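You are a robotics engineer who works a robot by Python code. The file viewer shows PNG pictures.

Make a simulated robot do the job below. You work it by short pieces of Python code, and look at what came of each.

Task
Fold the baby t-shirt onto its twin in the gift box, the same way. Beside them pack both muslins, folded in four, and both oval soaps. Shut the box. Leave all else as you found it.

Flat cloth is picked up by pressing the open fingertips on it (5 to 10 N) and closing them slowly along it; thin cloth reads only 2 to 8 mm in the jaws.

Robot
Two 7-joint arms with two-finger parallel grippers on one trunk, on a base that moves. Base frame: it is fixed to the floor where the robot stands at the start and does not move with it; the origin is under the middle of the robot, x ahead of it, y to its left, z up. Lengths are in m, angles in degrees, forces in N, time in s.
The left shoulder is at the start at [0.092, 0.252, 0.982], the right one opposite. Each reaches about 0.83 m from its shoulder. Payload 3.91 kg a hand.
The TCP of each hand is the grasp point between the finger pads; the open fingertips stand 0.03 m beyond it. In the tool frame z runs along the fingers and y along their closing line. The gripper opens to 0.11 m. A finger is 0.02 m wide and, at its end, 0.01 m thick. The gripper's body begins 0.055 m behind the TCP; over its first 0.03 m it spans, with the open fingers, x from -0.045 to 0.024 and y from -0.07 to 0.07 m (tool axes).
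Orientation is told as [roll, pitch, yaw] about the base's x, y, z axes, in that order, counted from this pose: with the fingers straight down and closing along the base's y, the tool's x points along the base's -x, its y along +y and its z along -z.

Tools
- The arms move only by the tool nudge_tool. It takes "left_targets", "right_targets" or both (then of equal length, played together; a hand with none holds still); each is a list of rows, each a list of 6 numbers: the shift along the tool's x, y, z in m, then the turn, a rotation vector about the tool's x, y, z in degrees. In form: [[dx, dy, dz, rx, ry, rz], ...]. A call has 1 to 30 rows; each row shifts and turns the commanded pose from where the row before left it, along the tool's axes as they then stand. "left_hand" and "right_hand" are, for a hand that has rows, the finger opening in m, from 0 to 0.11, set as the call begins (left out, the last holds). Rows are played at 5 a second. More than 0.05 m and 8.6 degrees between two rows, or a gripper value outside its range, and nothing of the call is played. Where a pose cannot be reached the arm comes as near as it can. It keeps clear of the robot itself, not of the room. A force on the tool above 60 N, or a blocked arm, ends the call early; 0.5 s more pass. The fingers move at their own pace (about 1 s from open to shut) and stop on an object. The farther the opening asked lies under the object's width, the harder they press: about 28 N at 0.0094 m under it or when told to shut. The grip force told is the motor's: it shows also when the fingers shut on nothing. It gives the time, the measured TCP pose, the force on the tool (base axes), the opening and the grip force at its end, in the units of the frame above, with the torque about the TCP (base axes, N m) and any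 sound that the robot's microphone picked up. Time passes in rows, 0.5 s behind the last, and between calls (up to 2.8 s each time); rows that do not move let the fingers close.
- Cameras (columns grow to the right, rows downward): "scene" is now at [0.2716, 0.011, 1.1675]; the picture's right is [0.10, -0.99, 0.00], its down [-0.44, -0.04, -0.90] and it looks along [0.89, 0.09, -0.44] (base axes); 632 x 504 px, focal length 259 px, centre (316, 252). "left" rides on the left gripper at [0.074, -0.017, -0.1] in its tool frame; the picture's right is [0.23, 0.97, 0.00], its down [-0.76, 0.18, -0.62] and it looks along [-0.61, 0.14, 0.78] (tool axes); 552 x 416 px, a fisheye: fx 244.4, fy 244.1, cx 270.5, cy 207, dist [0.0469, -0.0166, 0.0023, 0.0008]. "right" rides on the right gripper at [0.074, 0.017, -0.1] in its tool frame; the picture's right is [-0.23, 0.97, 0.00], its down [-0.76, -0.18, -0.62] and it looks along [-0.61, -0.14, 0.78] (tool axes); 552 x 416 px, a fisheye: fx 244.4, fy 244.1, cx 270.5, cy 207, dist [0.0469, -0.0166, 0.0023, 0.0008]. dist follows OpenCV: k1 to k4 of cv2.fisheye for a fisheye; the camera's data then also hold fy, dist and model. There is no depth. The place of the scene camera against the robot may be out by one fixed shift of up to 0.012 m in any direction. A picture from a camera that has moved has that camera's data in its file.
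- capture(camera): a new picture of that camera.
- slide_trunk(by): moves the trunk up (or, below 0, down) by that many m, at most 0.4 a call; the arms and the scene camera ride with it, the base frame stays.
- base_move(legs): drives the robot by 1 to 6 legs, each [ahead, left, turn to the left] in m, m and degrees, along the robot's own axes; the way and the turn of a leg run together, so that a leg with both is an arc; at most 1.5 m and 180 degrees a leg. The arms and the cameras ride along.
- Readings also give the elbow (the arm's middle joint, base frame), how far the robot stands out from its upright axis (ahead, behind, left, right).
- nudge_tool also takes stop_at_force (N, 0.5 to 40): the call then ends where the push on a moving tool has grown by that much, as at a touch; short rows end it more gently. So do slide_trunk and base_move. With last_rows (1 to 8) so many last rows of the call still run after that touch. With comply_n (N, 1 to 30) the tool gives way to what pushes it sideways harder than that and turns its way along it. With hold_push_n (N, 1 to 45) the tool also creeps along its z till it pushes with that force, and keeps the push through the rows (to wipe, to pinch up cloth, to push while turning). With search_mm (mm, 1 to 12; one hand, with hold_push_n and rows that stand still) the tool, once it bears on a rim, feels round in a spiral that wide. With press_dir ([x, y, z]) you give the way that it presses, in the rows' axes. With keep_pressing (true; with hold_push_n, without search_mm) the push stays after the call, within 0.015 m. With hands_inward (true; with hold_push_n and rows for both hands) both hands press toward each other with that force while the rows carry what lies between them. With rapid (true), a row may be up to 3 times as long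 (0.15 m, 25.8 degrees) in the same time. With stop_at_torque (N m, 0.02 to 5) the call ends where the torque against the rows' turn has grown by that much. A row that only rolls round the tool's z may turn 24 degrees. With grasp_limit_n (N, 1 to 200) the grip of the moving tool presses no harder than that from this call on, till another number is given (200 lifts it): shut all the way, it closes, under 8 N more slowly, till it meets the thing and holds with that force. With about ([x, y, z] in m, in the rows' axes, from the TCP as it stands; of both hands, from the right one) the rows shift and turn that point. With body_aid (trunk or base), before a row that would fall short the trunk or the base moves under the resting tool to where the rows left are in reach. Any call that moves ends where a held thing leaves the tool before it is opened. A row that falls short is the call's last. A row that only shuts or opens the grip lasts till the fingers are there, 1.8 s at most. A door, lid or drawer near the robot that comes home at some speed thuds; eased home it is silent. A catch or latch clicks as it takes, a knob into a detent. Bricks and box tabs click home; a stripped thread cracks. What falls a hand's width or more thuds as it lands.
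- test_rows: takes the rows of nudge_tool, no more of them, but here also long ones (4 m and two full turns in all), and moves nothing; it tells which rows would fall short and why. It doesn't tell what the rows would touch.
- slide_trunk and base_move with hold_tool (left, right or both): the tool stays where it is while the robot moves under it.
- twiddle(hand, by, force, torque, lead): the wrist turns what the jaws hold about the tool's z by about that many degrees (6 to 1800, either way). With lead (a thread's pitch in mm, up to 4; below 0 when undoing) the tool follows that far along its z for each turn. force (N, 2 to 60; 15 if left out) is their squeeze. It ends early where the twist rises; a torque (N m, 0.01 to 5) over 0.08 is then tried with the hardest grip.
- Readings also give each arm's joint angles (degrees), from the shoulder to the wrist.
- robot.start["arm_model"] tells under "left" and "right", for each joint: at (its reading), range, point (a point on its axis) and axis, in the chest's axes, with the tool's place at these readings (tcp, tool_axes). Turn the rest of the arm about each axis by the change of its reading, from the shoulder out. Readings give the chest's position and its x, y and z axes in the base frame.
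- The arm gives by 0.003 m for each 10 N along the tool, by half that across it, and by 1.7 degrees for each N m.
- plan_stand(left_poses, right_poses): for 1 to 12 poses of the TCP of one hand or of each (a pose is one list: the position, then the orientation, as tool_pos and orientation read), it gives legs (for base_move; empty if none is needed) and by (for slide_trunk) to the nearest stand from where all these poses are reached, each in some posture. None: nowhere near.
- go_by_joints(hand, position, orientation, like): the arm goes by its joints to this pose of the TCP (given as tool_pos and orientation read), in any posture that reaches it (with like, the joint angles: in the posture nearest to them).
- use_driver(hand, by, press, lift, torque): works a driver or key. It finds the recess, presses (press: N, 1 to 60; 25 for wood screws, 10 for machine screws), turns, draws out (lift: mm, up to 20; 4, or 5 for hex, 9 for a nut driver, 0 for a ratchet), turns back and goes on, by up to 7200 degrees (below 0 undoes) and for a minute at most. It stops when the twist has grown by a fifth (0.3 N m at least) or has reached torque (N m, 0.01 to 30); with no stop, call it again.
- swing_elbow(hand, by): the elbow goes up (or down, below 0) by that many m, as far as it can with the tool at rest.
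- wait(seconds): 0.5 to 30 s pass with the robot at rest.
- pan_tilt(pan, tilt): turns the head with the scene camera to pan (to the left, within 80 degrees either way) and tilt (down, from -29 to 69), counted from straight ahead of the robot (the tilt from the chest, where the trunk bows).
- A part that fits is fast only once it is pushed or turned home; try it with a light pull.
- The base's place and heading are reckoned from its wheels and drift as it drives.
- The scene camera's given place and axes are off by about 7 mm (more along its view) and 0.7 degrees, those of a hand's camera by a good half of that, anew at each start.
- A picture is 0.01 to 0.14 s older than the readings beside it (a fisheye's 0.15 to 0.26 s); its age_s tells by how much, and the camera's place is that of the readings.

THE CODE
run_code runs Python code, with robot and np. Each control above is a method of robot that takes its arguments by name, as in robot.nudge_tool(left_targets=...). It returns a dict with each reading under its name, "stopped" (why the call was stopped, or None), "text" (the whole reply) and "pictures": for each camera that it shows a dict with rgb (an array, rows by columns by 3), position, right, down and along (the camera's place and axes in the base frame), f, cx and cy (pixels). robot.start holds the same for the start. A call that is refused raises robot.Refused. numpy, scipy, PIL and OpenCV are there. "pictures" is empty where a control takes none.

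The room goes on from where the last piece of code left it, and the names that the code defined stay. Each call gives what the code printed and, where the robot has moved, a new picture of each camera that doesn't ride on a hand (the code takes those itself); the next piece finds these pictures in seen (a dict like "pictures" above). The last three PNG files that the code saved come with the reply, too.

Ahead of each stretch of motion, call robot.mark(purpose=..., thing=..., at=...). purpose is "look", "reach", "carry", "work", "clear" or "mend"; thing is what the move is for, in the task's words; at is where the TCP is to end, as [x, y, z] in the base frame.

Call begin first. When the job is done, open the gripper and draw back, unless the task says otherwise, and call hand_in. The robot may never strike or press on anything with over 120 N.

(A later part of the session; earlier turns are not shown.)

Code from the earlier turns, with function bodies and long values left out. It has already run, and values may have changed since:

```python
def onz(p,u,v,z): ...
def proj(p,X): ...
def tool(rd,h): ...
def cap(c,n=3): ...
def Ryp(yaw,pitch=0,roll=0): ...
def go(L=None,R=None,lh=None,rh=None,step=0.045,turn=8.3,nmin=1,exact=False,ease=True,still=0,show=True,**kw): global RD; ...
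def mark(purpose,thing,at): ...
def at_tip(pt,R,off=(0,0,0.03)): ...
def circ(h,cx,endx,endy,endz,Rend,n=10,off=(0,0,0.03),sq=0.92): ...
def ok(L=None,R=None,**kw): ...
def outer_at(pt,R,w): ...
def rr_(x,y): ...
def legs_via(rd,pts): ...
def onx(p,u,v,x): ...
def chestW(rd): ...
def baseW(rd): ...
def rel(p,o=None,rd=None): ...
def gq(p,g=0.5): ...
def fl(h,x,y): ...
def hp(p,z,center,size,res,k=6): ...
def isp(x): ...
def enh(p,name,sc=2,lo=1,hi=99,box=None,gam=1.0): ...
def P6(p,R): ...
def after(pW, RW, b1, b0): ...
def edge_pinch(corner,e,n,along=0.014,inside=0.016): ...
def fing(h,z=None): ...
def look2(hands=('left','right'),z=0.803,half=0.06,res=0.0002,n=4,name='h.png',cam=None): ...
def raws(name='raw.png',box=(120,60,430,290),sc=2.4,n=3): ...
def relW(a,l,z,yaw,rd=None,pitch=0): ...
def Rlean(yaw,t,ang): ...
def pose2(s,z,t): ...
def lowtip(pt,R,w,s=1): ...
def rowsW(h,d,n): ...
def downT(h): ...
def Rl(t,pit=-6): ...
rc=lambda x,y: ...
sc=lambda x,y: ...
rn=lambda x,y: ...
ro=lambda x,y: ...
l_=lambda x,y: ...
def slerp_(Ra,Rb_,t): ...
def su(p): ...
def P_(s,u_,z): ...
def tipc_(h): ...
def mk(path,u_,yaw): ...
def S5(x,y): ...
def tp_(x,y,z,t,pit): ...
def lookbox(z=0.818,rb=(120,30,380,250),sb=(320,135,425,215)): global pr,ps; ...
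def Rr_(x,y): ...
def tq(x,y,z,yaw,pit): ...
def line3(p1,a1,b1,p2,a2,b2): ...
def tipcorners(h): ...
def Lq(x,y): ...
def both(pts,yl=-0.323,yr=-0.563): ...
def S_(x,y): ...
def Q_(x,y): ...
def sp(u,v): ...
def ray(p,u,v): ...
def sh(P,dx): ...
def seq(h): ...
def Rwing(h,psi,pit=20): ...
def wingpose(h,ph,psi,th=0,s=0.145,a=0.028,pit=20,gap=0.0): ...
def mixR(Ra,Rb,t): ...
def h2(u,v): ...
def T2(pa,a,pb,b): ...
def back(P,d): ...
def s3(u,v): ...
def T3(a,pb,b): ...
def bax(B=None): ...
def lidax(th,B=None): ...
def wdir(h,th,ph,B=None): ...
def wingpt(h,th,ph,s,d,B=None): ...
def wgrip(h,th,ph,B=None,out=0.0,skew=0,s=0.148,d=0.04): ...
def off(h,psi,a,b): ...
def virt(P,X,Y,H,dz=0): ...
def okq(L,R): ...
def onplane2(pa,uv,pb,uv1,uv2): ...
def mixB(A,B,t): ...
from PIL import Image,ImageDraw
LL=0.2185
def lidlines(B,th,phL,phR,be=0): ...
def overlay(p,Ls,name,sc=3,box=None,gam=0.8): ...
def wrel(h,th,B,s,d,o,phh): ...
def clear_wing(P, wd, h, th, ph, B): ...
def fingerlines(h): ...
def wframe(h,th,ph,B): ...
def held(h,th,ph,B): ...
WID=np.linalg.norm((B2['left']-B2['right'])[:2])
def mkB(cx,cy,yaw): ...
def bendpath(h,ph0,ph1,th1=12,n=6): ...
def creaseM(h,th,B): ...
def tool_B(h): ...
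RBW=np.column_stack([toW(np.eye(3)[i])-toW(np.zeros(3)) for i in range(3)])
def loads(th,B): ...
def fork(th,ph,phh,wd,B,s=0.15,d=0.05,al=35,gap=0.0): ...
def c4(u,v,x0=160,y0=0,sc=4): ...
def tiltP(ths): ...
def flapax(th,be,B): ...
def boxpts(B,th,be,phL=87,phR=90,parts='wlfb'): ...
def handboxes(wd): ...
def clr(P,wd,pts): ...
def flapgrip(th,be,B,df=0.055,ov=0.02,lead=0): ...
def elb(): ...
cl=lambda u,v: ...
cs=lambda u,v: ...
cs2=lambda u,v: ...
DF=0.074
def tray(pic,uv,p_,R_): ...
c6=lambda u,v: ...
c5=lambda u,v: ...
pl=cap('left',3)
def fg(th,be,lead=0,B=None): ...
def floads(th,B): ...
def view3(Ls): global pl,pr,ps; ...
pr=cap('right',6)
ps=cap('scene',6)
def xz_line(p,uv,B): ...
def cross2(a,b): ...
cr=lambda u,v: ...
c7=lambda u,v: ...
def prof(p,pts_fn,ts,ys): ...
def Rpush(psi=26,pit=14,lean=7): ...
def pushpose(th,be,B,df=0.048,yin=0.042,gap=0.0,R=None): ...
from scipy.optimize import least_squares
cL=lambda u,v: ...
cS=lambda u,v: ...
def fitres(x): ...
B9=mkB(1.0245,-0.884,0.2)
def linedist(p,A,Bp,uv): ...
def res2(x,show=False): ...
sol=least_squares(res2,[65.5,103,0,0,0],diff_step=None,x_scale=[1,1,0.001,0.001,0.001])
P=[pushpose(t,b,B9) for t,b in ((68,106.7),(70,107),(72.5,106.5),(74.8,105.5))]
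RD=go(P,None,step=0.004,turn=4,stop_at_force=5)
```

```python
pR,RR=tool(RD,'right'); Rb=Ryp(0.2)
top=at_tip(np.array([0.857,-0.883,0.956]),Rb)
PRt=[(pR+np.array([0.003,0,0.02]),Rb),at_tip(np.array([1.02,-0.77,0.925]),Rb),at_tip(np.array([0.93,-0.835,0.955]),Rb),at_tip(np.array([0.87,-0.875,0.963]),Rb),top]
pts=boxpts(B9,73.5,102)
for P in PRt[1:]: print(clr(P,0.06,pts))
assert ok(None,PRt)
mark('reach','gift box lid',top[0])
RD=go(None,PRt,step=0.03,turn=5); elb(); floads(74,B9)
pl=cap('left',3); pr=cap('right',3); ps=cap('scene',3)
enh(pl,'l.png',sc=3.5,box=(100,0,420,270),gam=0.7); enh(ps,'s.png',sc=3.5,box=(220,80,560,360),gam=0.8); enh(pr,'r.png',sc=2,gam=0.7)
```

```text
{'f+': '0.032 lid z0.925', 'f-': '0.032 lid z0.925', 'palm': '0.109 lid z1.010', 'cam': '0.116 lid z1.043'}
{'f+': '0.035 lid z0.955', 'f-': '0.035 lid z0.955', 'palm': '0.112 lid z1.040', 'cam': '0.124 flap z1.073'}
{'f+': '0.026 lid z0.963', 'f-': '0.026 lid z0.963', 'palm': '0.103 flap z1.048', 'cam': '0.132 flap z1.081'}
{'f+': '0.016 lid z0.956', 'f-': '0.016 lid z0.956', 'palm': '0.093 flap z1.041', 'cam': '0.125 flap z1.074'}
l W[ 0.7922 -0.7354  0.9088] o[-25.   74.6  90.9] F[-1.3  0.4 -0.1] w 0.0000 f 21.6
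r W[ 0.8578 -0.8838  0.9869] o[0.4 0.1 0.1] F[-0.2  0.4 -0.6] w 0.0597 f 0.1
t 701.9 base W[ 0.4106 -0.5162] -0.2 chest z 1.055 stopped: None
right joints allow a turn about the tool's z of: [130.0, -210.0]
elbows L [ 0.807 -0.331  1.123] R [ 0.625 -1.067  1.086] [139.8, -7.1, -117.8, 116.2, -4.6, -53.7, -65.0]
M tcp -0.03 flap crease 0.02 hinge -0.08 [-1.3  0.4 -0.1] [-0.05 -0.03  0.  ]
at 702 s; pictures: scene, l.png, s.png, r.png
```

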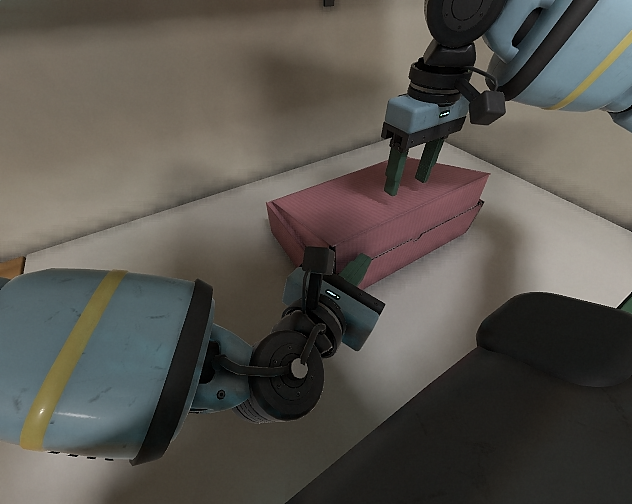

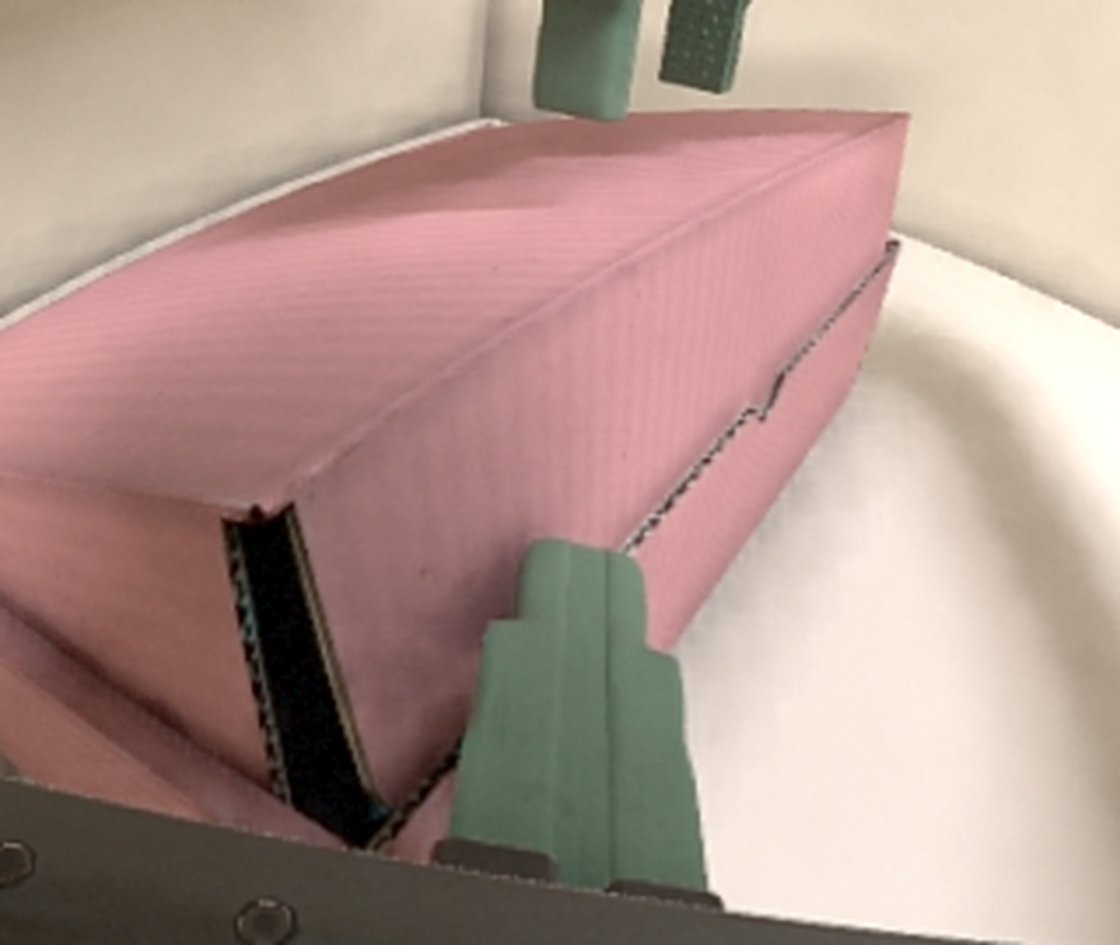

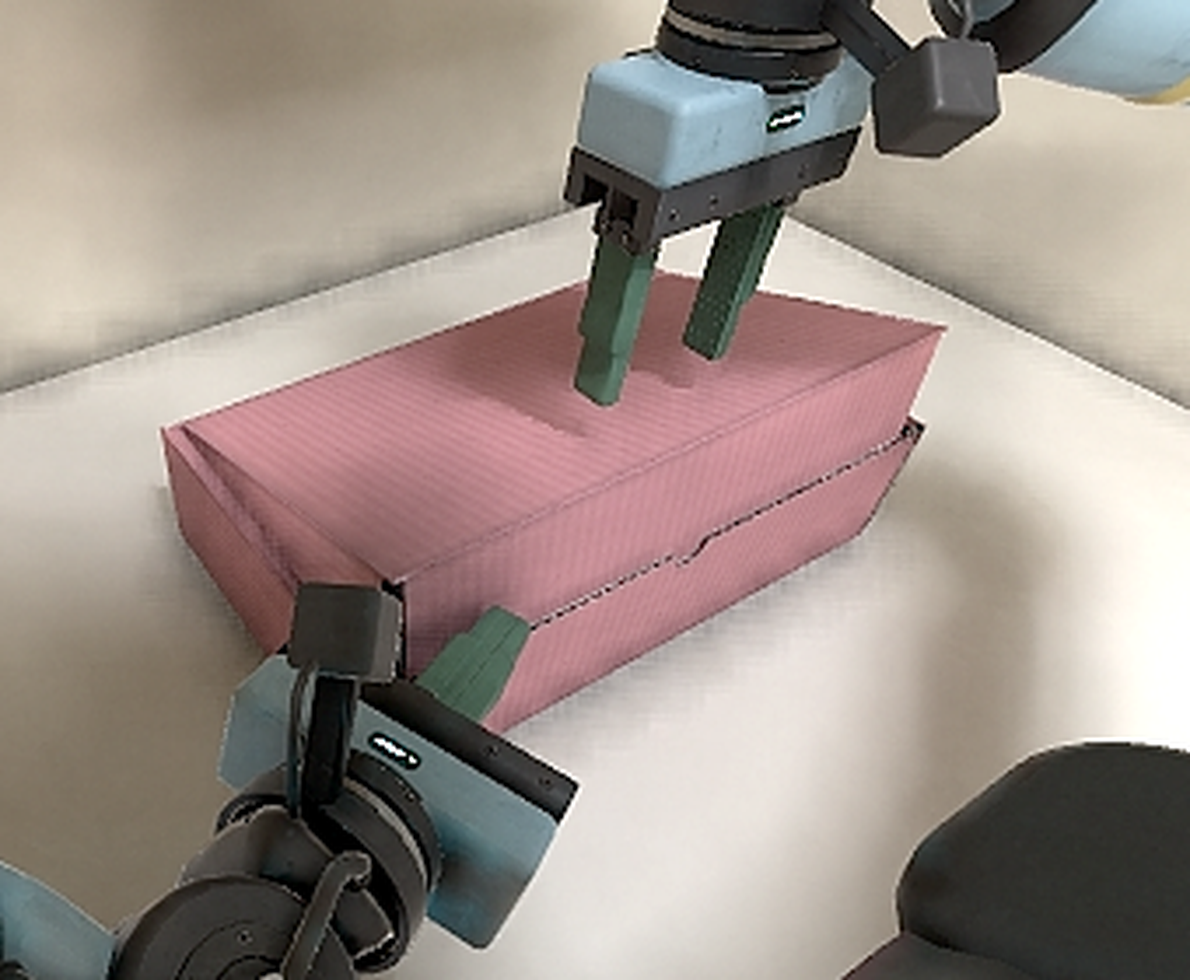

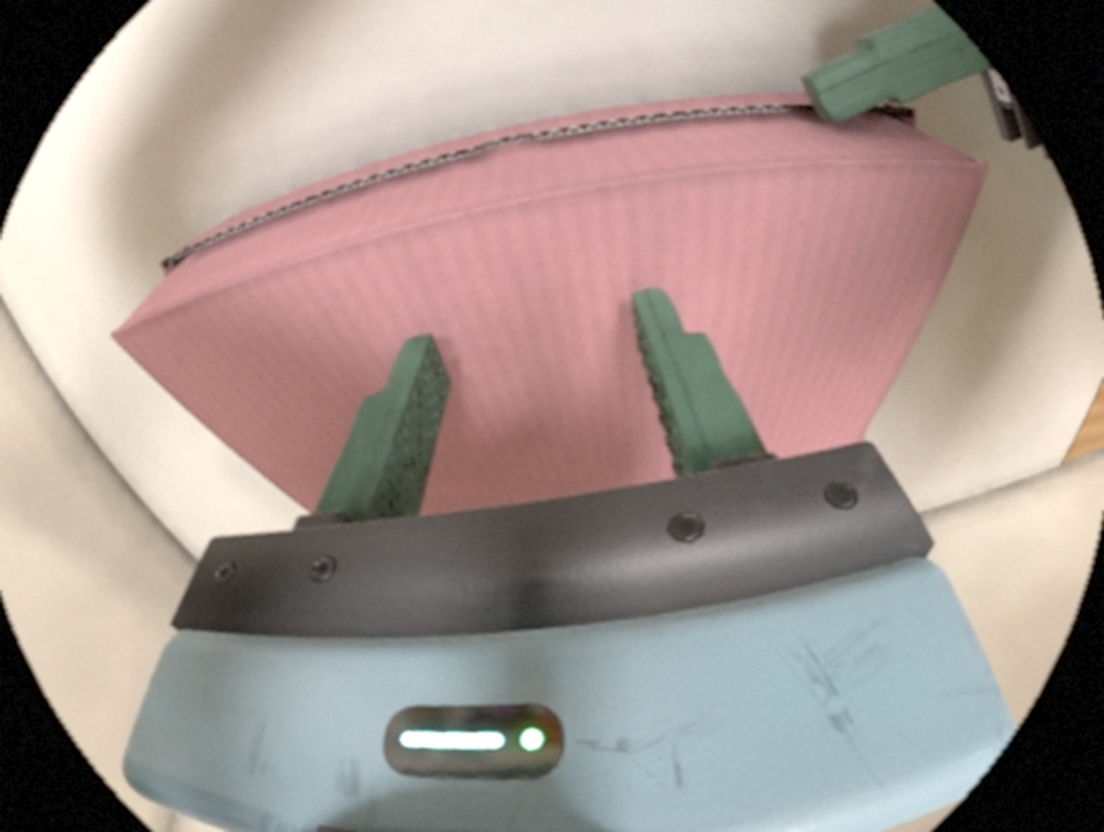

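```python
pL,RL_=tool(RD,'left'); pR,RR=tool(RD,'right')
ths=[73.5,77,80,83,86,89,91.5]
PRp=[at_tip(np.array([0.8578-0.188*(np.sin(np.radians(min(t,90)))-np.sin(np.radians(74))),-0.8838,0.8895+0.188*np.cos(np.radians(t))]),Rb) for t in ths]
dL=[(-0.002,0.001,0),(-0.011,0.006,0.001),(-0.014,0.016,0.003),(-0.015,0.026,0.005),(-0.015,0.036,0.007),(-0.015,0.046,0.009),(-0.015,0.054,0.011)]
PLp=[(pL+np.array(d),RL_) for d in dL]
assert ok(PLp,PRp)
mark('work','gift box lid',PRp[-1][0])
RD=go(PLp,PRp,step=0.006,turn=4,stop_at_force=9); elb()
pl=cap('left',3); pr=cap('right',3); ps=cap('scene',3)
enh(pl,'l.png',sc=3.5,box=(100,0,420,270),gam=0.7); enh(ps,'s.png',sc=3.5,box=(220,80,560,360),gam=0.8); enh(pr,'r.png',sc=2,gam=0.7)
```

```text
l W[ 0.7772 -0.6816  0.9194] o[-25.3  74.5  90.7] F[-0.6  0.4  0.1] w 0.0000 f 21.6
r W[ 0.8505 -0.884   0.9153] o[-0.2  0.3  0.7] F[0.  0.2 2.4] w 0.0597 f 0.2
t 705.6 base W[ 0.4107 -0.5163] -0.2 chest z 1.056 stopped: None
left joints allow a turn about the tool's z of: [40.0, -250.0]
right joints allow a turn about the tool's z of: [120.0, -210.0]
elbows L [ 0.809 -0.289  1.139] R [ 0.613 -1.074  1.063] [142.2, 0.2, -119.2, 127.7, -6.5, -57.7, -64.9]
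at 706 s; pictures: scene, l.png, s.png, r.png
```

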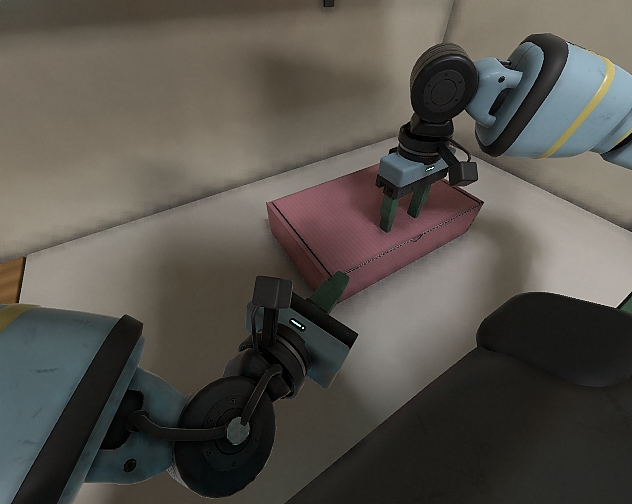

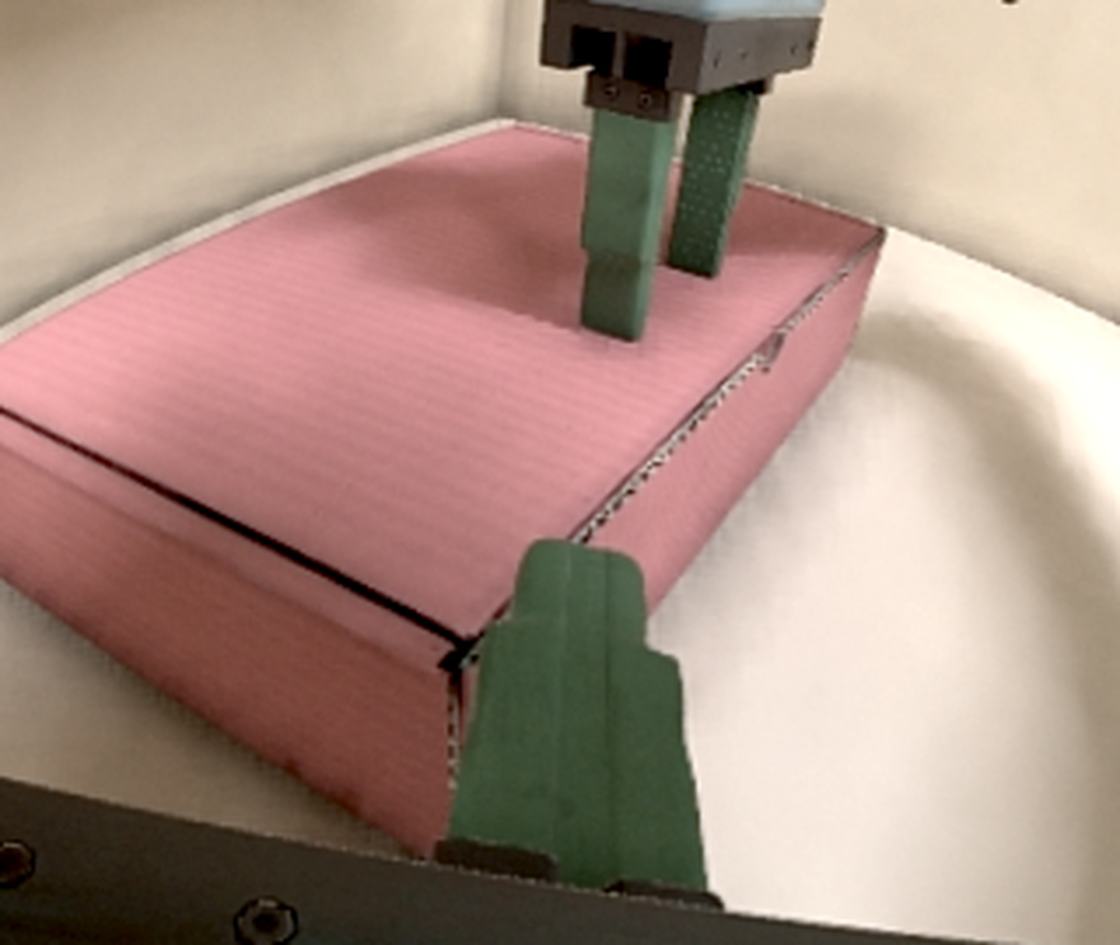

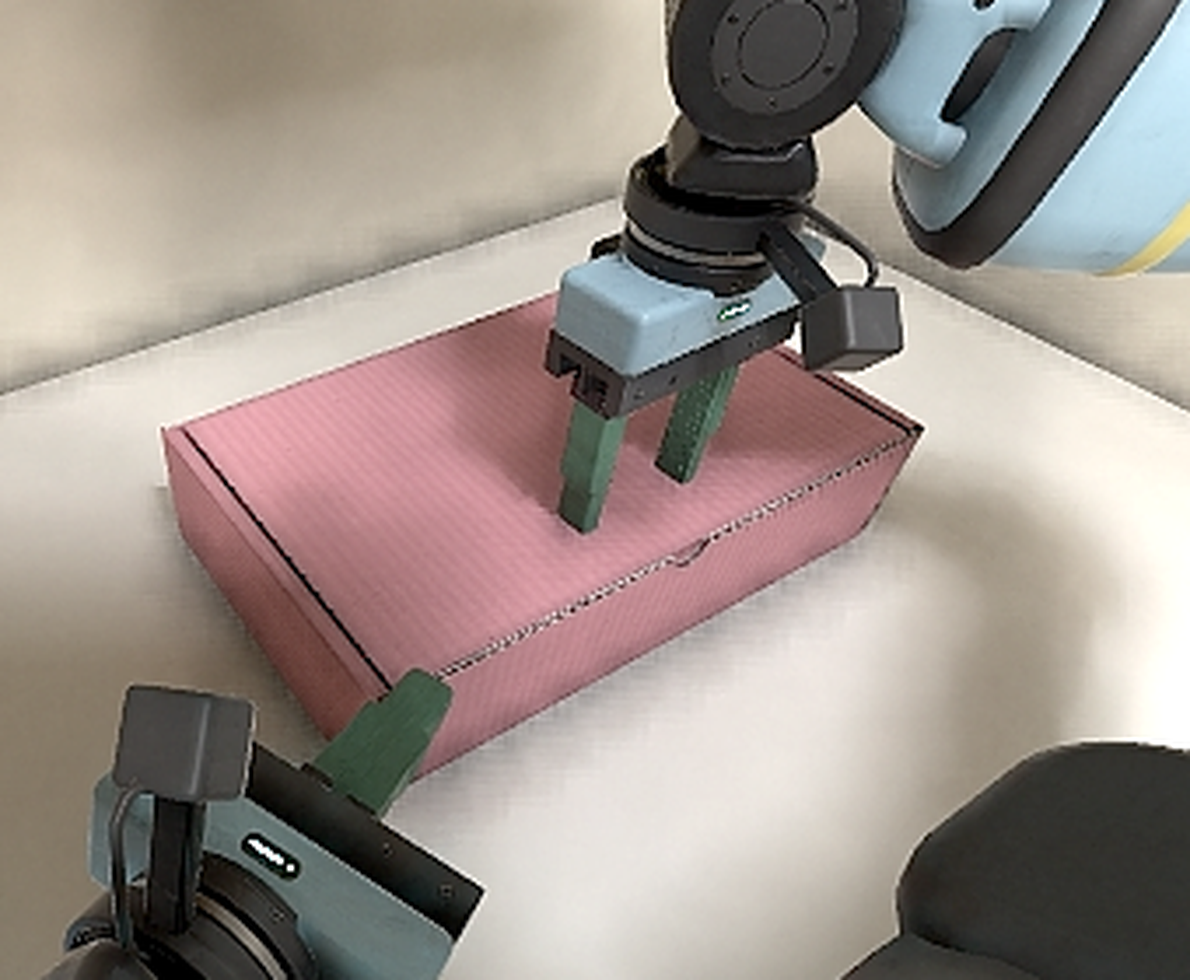

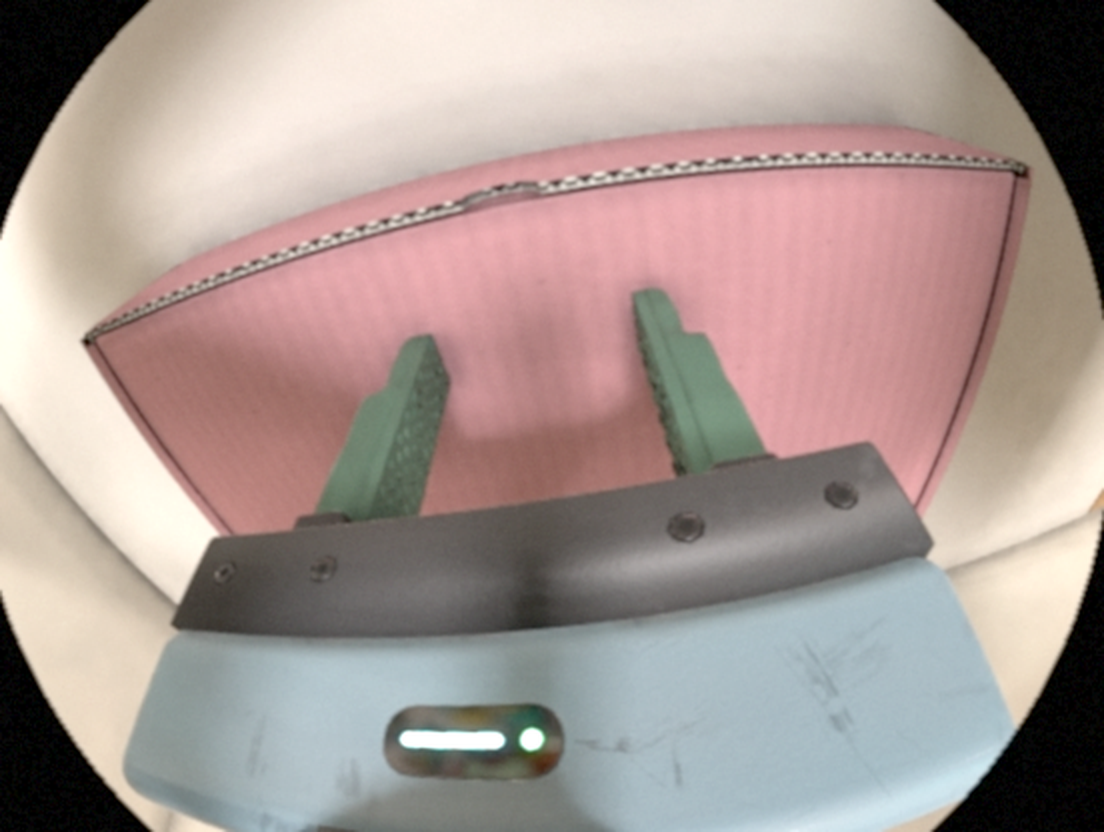

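```python
ps_closed=cap('scene',4)
pL,RL_=tool(RD,'left'); pR,RR=tool(RD,'right')
PRc=[(pR+np.array([0,0,0.02]),Rb),(pR+np.array([-0.02,-0.01,0.075]),Rb)]
PLc=[(pL+np.array([0.0,0.035,0.01]),RL_),(pL+np.array([0.015,0.10,0.03]),mixR(RL_,Rpush(10,22,0),1.0))]
assert ok(PLc,PRc)
mark('clear','gift box',PRc[-1][0])
RD=go(PLc,PRc,lh=0.07,step=0.025,turn=6); elb()
pl=cap('left',3); pr=cap('right',3); ps=cap('scene',4)
enh(pl,'l.png',sc=2,gam=0.7); enh(ps,'s.png',sc=5,box=(255,140,495,320),gam=0.8); enh(pr,'r.png',sc=2,gam=0.7)
```

```text
l W[ 0.7919 -0.582   0.9495] o[  0.5  68.2 101.1] F[-0.3  0.4 -0.1] w 0.0697 f 0.0
r W[ 0.8308 -0.8951  0.9889] o[0.3 0.  0.1] F[-0.4  0.1 -0.1] w 0.0597 f 0.1
t 707.3 base W[ 0.4107 -0.5163] -0.2 chest z 1.057 stopped: None
left joints allow a turn about the tool's z of: [160.0, -360.0]
right joints allow a turn about the tool's z of: [130.0, -210.0]
elbows L [ 0.773 -0.139  1.171] R [ 0.601 -1.078  1.079] [149.9, 26.2, -122.0, 133.5, -14.5, -19.7, -61.1]
at 707 s; pictures: scene, l.png, s.png, r.png
```

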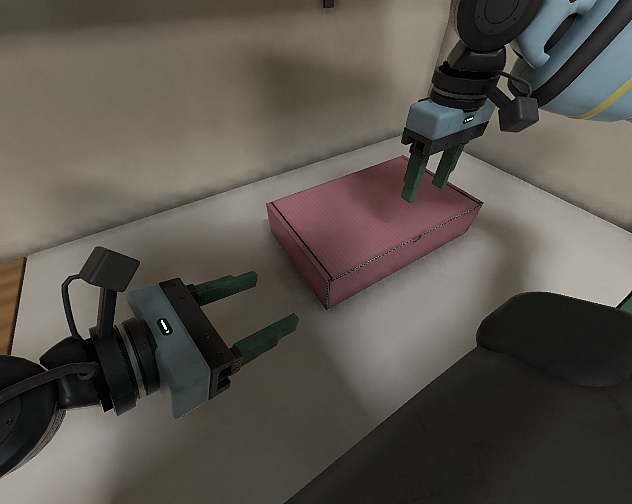

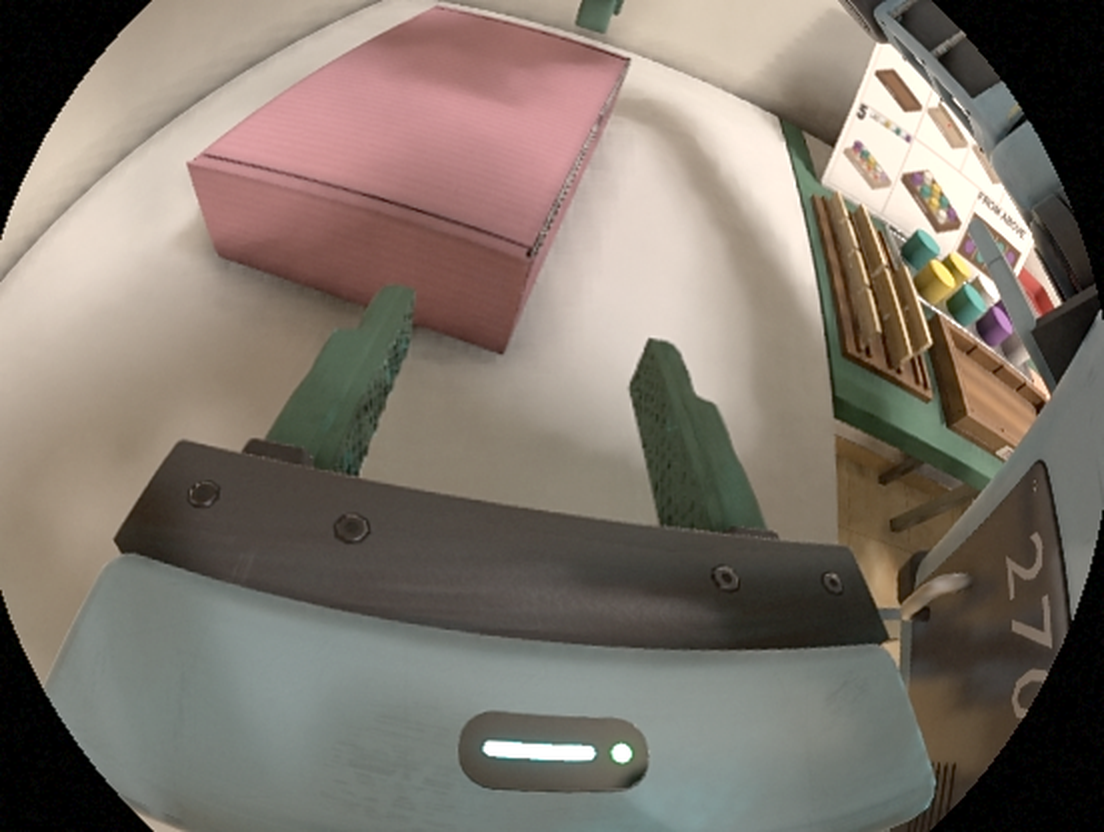

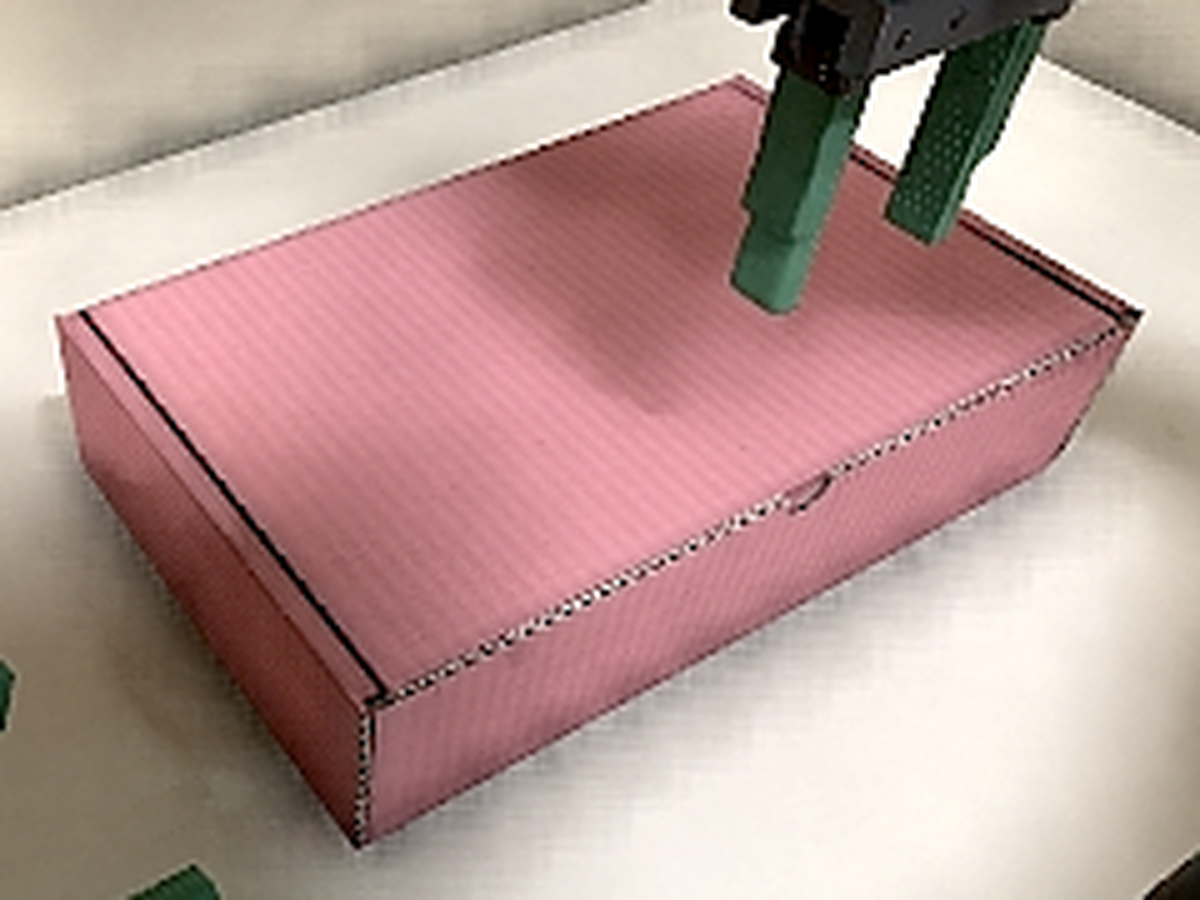

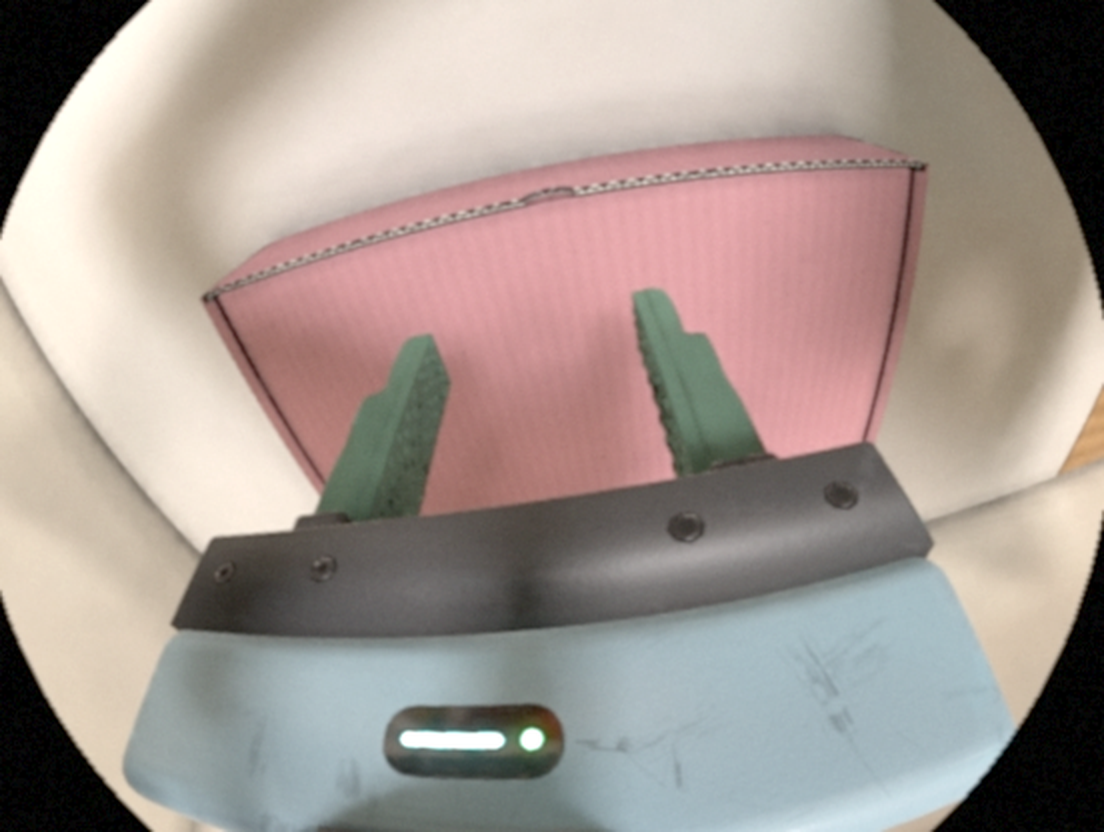

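```python
pl_a=cap('left',4)
RD=robot.wait(seconds=12)
pl_b=cap('left',4); ps=cap('scene',4)
def crop(p,box,sc):
    im=np.array(p['rgb'],float); lo,hi=np.percentile(im,(1,99)); im=np.clip((im-lo)/(hi-lo),0,1)**0.8*255
    I=Image.fromarray(im.astype(np.uint8)).crop(box); return I.resize((I.width*sc,I.height*sc),Image.LANCZOS)
a=crop(pl_a,(215,85,295,150),8); b=crop(pl_b,(215,85,295,150),8)
I=Image.new('RGB',(a.width*2+10,a.height)); I.paste(a,(0,0)); I.paste(b,(a.width+10,0)); I.save('c.png')
c5s=lambda u,v: c4(u,v,255,140,5)
for nm,uv in dict(FL=(366,705),FR=(1143,313),BL=(56,316),BR=(738,72)).items(): print(nm,np.round(onz(ps,*c5s(*uv),0.886),4))
print('before the lid work: FL [0.8065 -0.6993] FR [0.7983 -1.0598] BL [1.027 -0.6985] BR [1.0233 -1.0646]')
```

```text
FL [ 0.811  -0.6976  0.886 ]
FR [ 0.8022 -1.0633  0.886 ]
BL [ 1.0344 -0.6998  0.886 ]
BR [ 1.0297 -1.069   0.886 ]
before the lid work: FL [0.8065 -0.6993] FR [0.7983 -1.0598] BL [1.027 -0.6985] BR [1.0233 -1.0646]
at 719 s; pictures: scene, c.png
```

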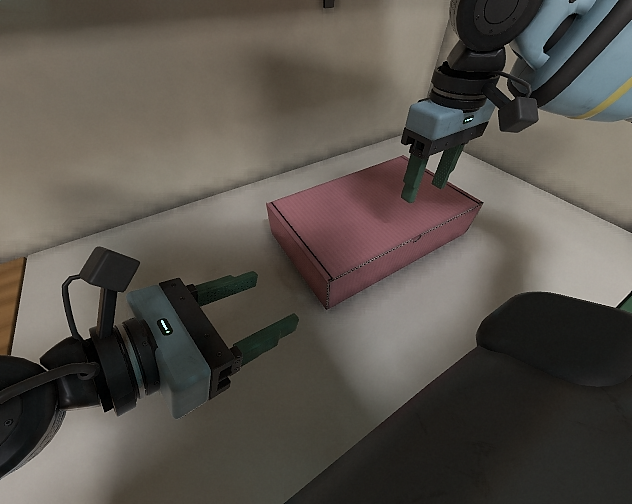

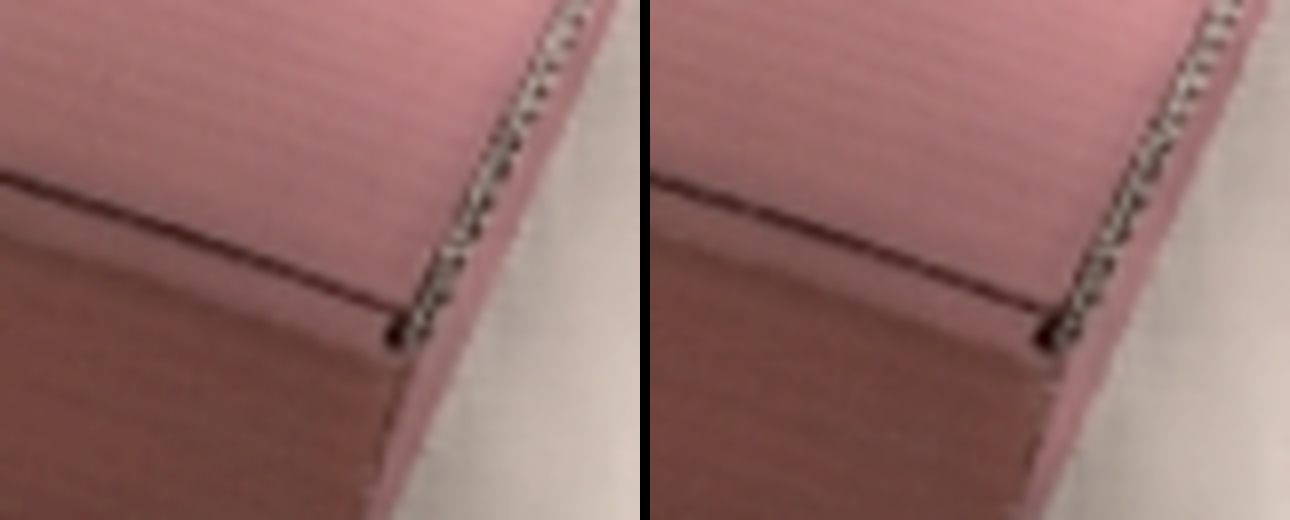

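```python
pL,RL_=tool(RD,'left'); pR,RR=tool(RD,'right')
PRc=[(np.array([0.765,-0.95,1.045]),RR)]; PLc=[(pL+np.array([0.0,0.055,0.025]),RL_)]
assert ok(PLc,PRc)
mark('clear','gift box',PRc[-1][0])
RD=go(PLc,PRc,rh=0.08,step=0.03); elb()
ps=cap('scene',3); enh(ps,'s.png',sc=2)
```

```text
right hand would fall short: row 3 (row 3: joint 1, 6 at its end (1 is at the shoulder); short by 0.007 m and 0.0 degrees; another posture of the arm reaches the last pose; with body_aid the robot looks for a place from which the rows are in reach)
Traceback (most recent call last):
  File "code325", line 3, in <module>
    assert ok(PLc,PRc)
           ~~^^^^^^^^^
AssertionError
at 719 s; pictures: scene
```

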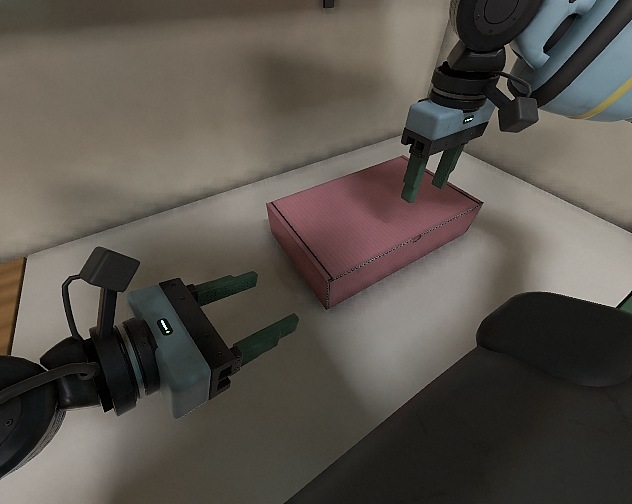

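```python
PRc=[(np.array([0.79,-0.97,1.045]),Ryp(5,-18))]; PLc=[(pL+np.array([0.0,0.055,0.025]),RL_)]
assert ok(PLc,PRc)
mark('clear','gift box',PRc[-1][0])
RD=go(PLc,PRc,rh=0.08,step=0.03,turn=6); elb()
ps=cap('scene',3); enh(ps,'s.png',sc=2)
```

```text
l W[ 0.7921 -0.5273  0.9751] o[  0.4  68.3 101. ] F[-0.3 -0.  -0.6] w 0.0697 f 0.0
r W[ 0.7894 -0.9694  1.0453] o[ -0.4 -18.2   5. ] F[-0.4  0.6 -0.1] w 0.0796 f 0.1
t 720.8 base W[ 0.4106 -0.5162] -0.2 chest z 1.057 stopped: None
left joints allow a turn about the tool's z of: [160.0, -360.0]
right joints allow a turn about the tool's z of: [140.0, -190.0]
elbows L [ 0.733 -0.077  1.179] R [ 0.501 -1.1    1.062] [155.4, 38.2, -124.4, 138.1, -15.3, -11.4, -61.8]
at 721 s; pictures: scene, s.png
```

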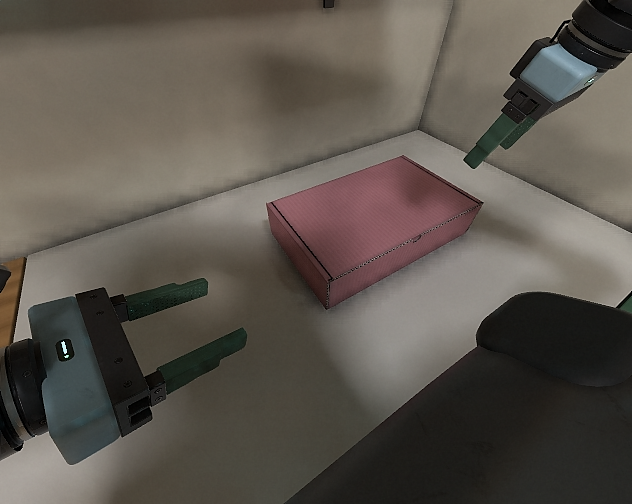

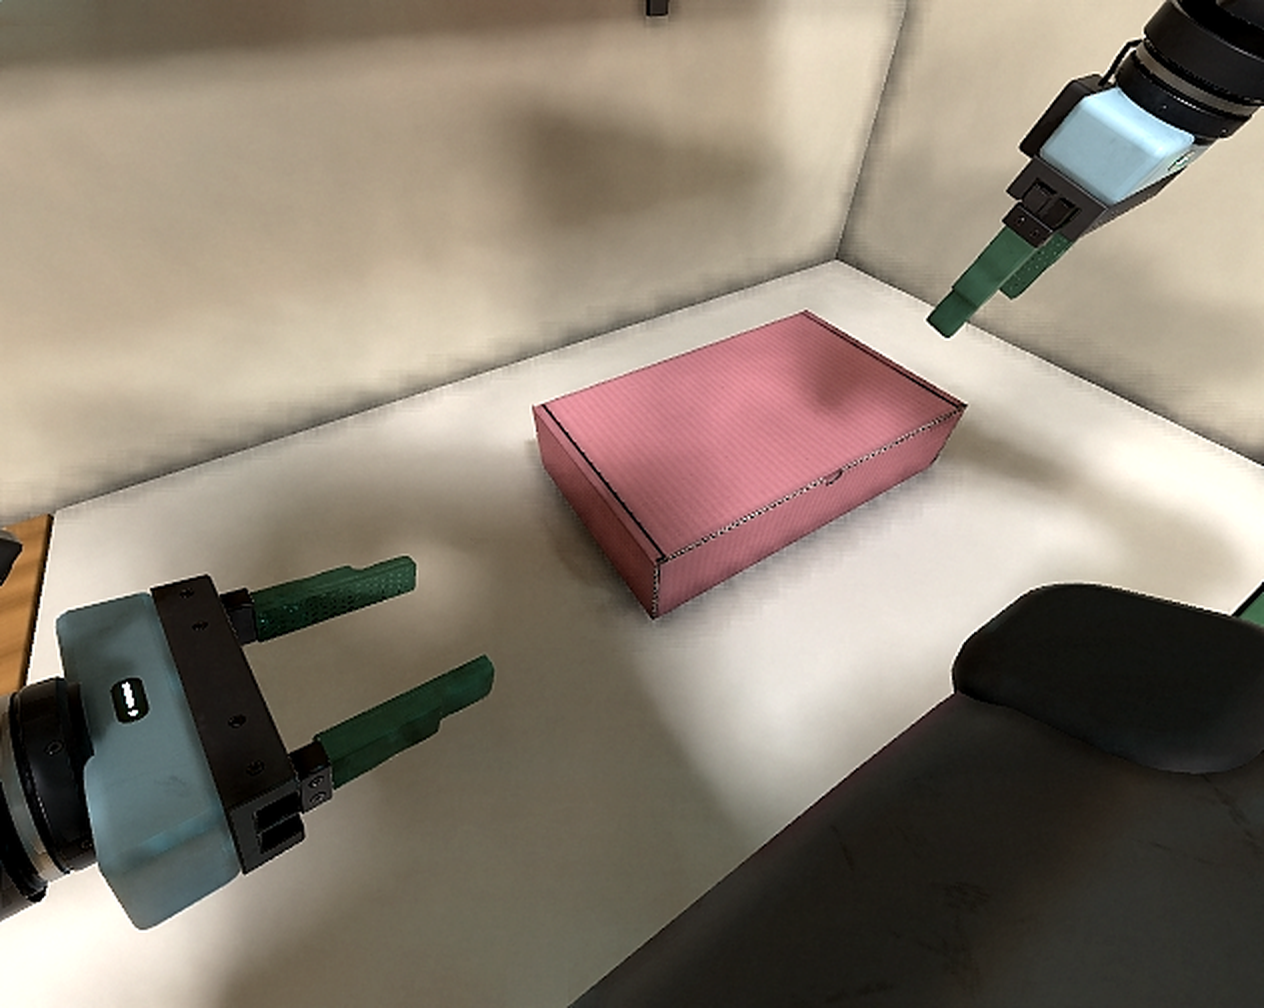

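Request:
hand_in()

```text
Handed in.
```

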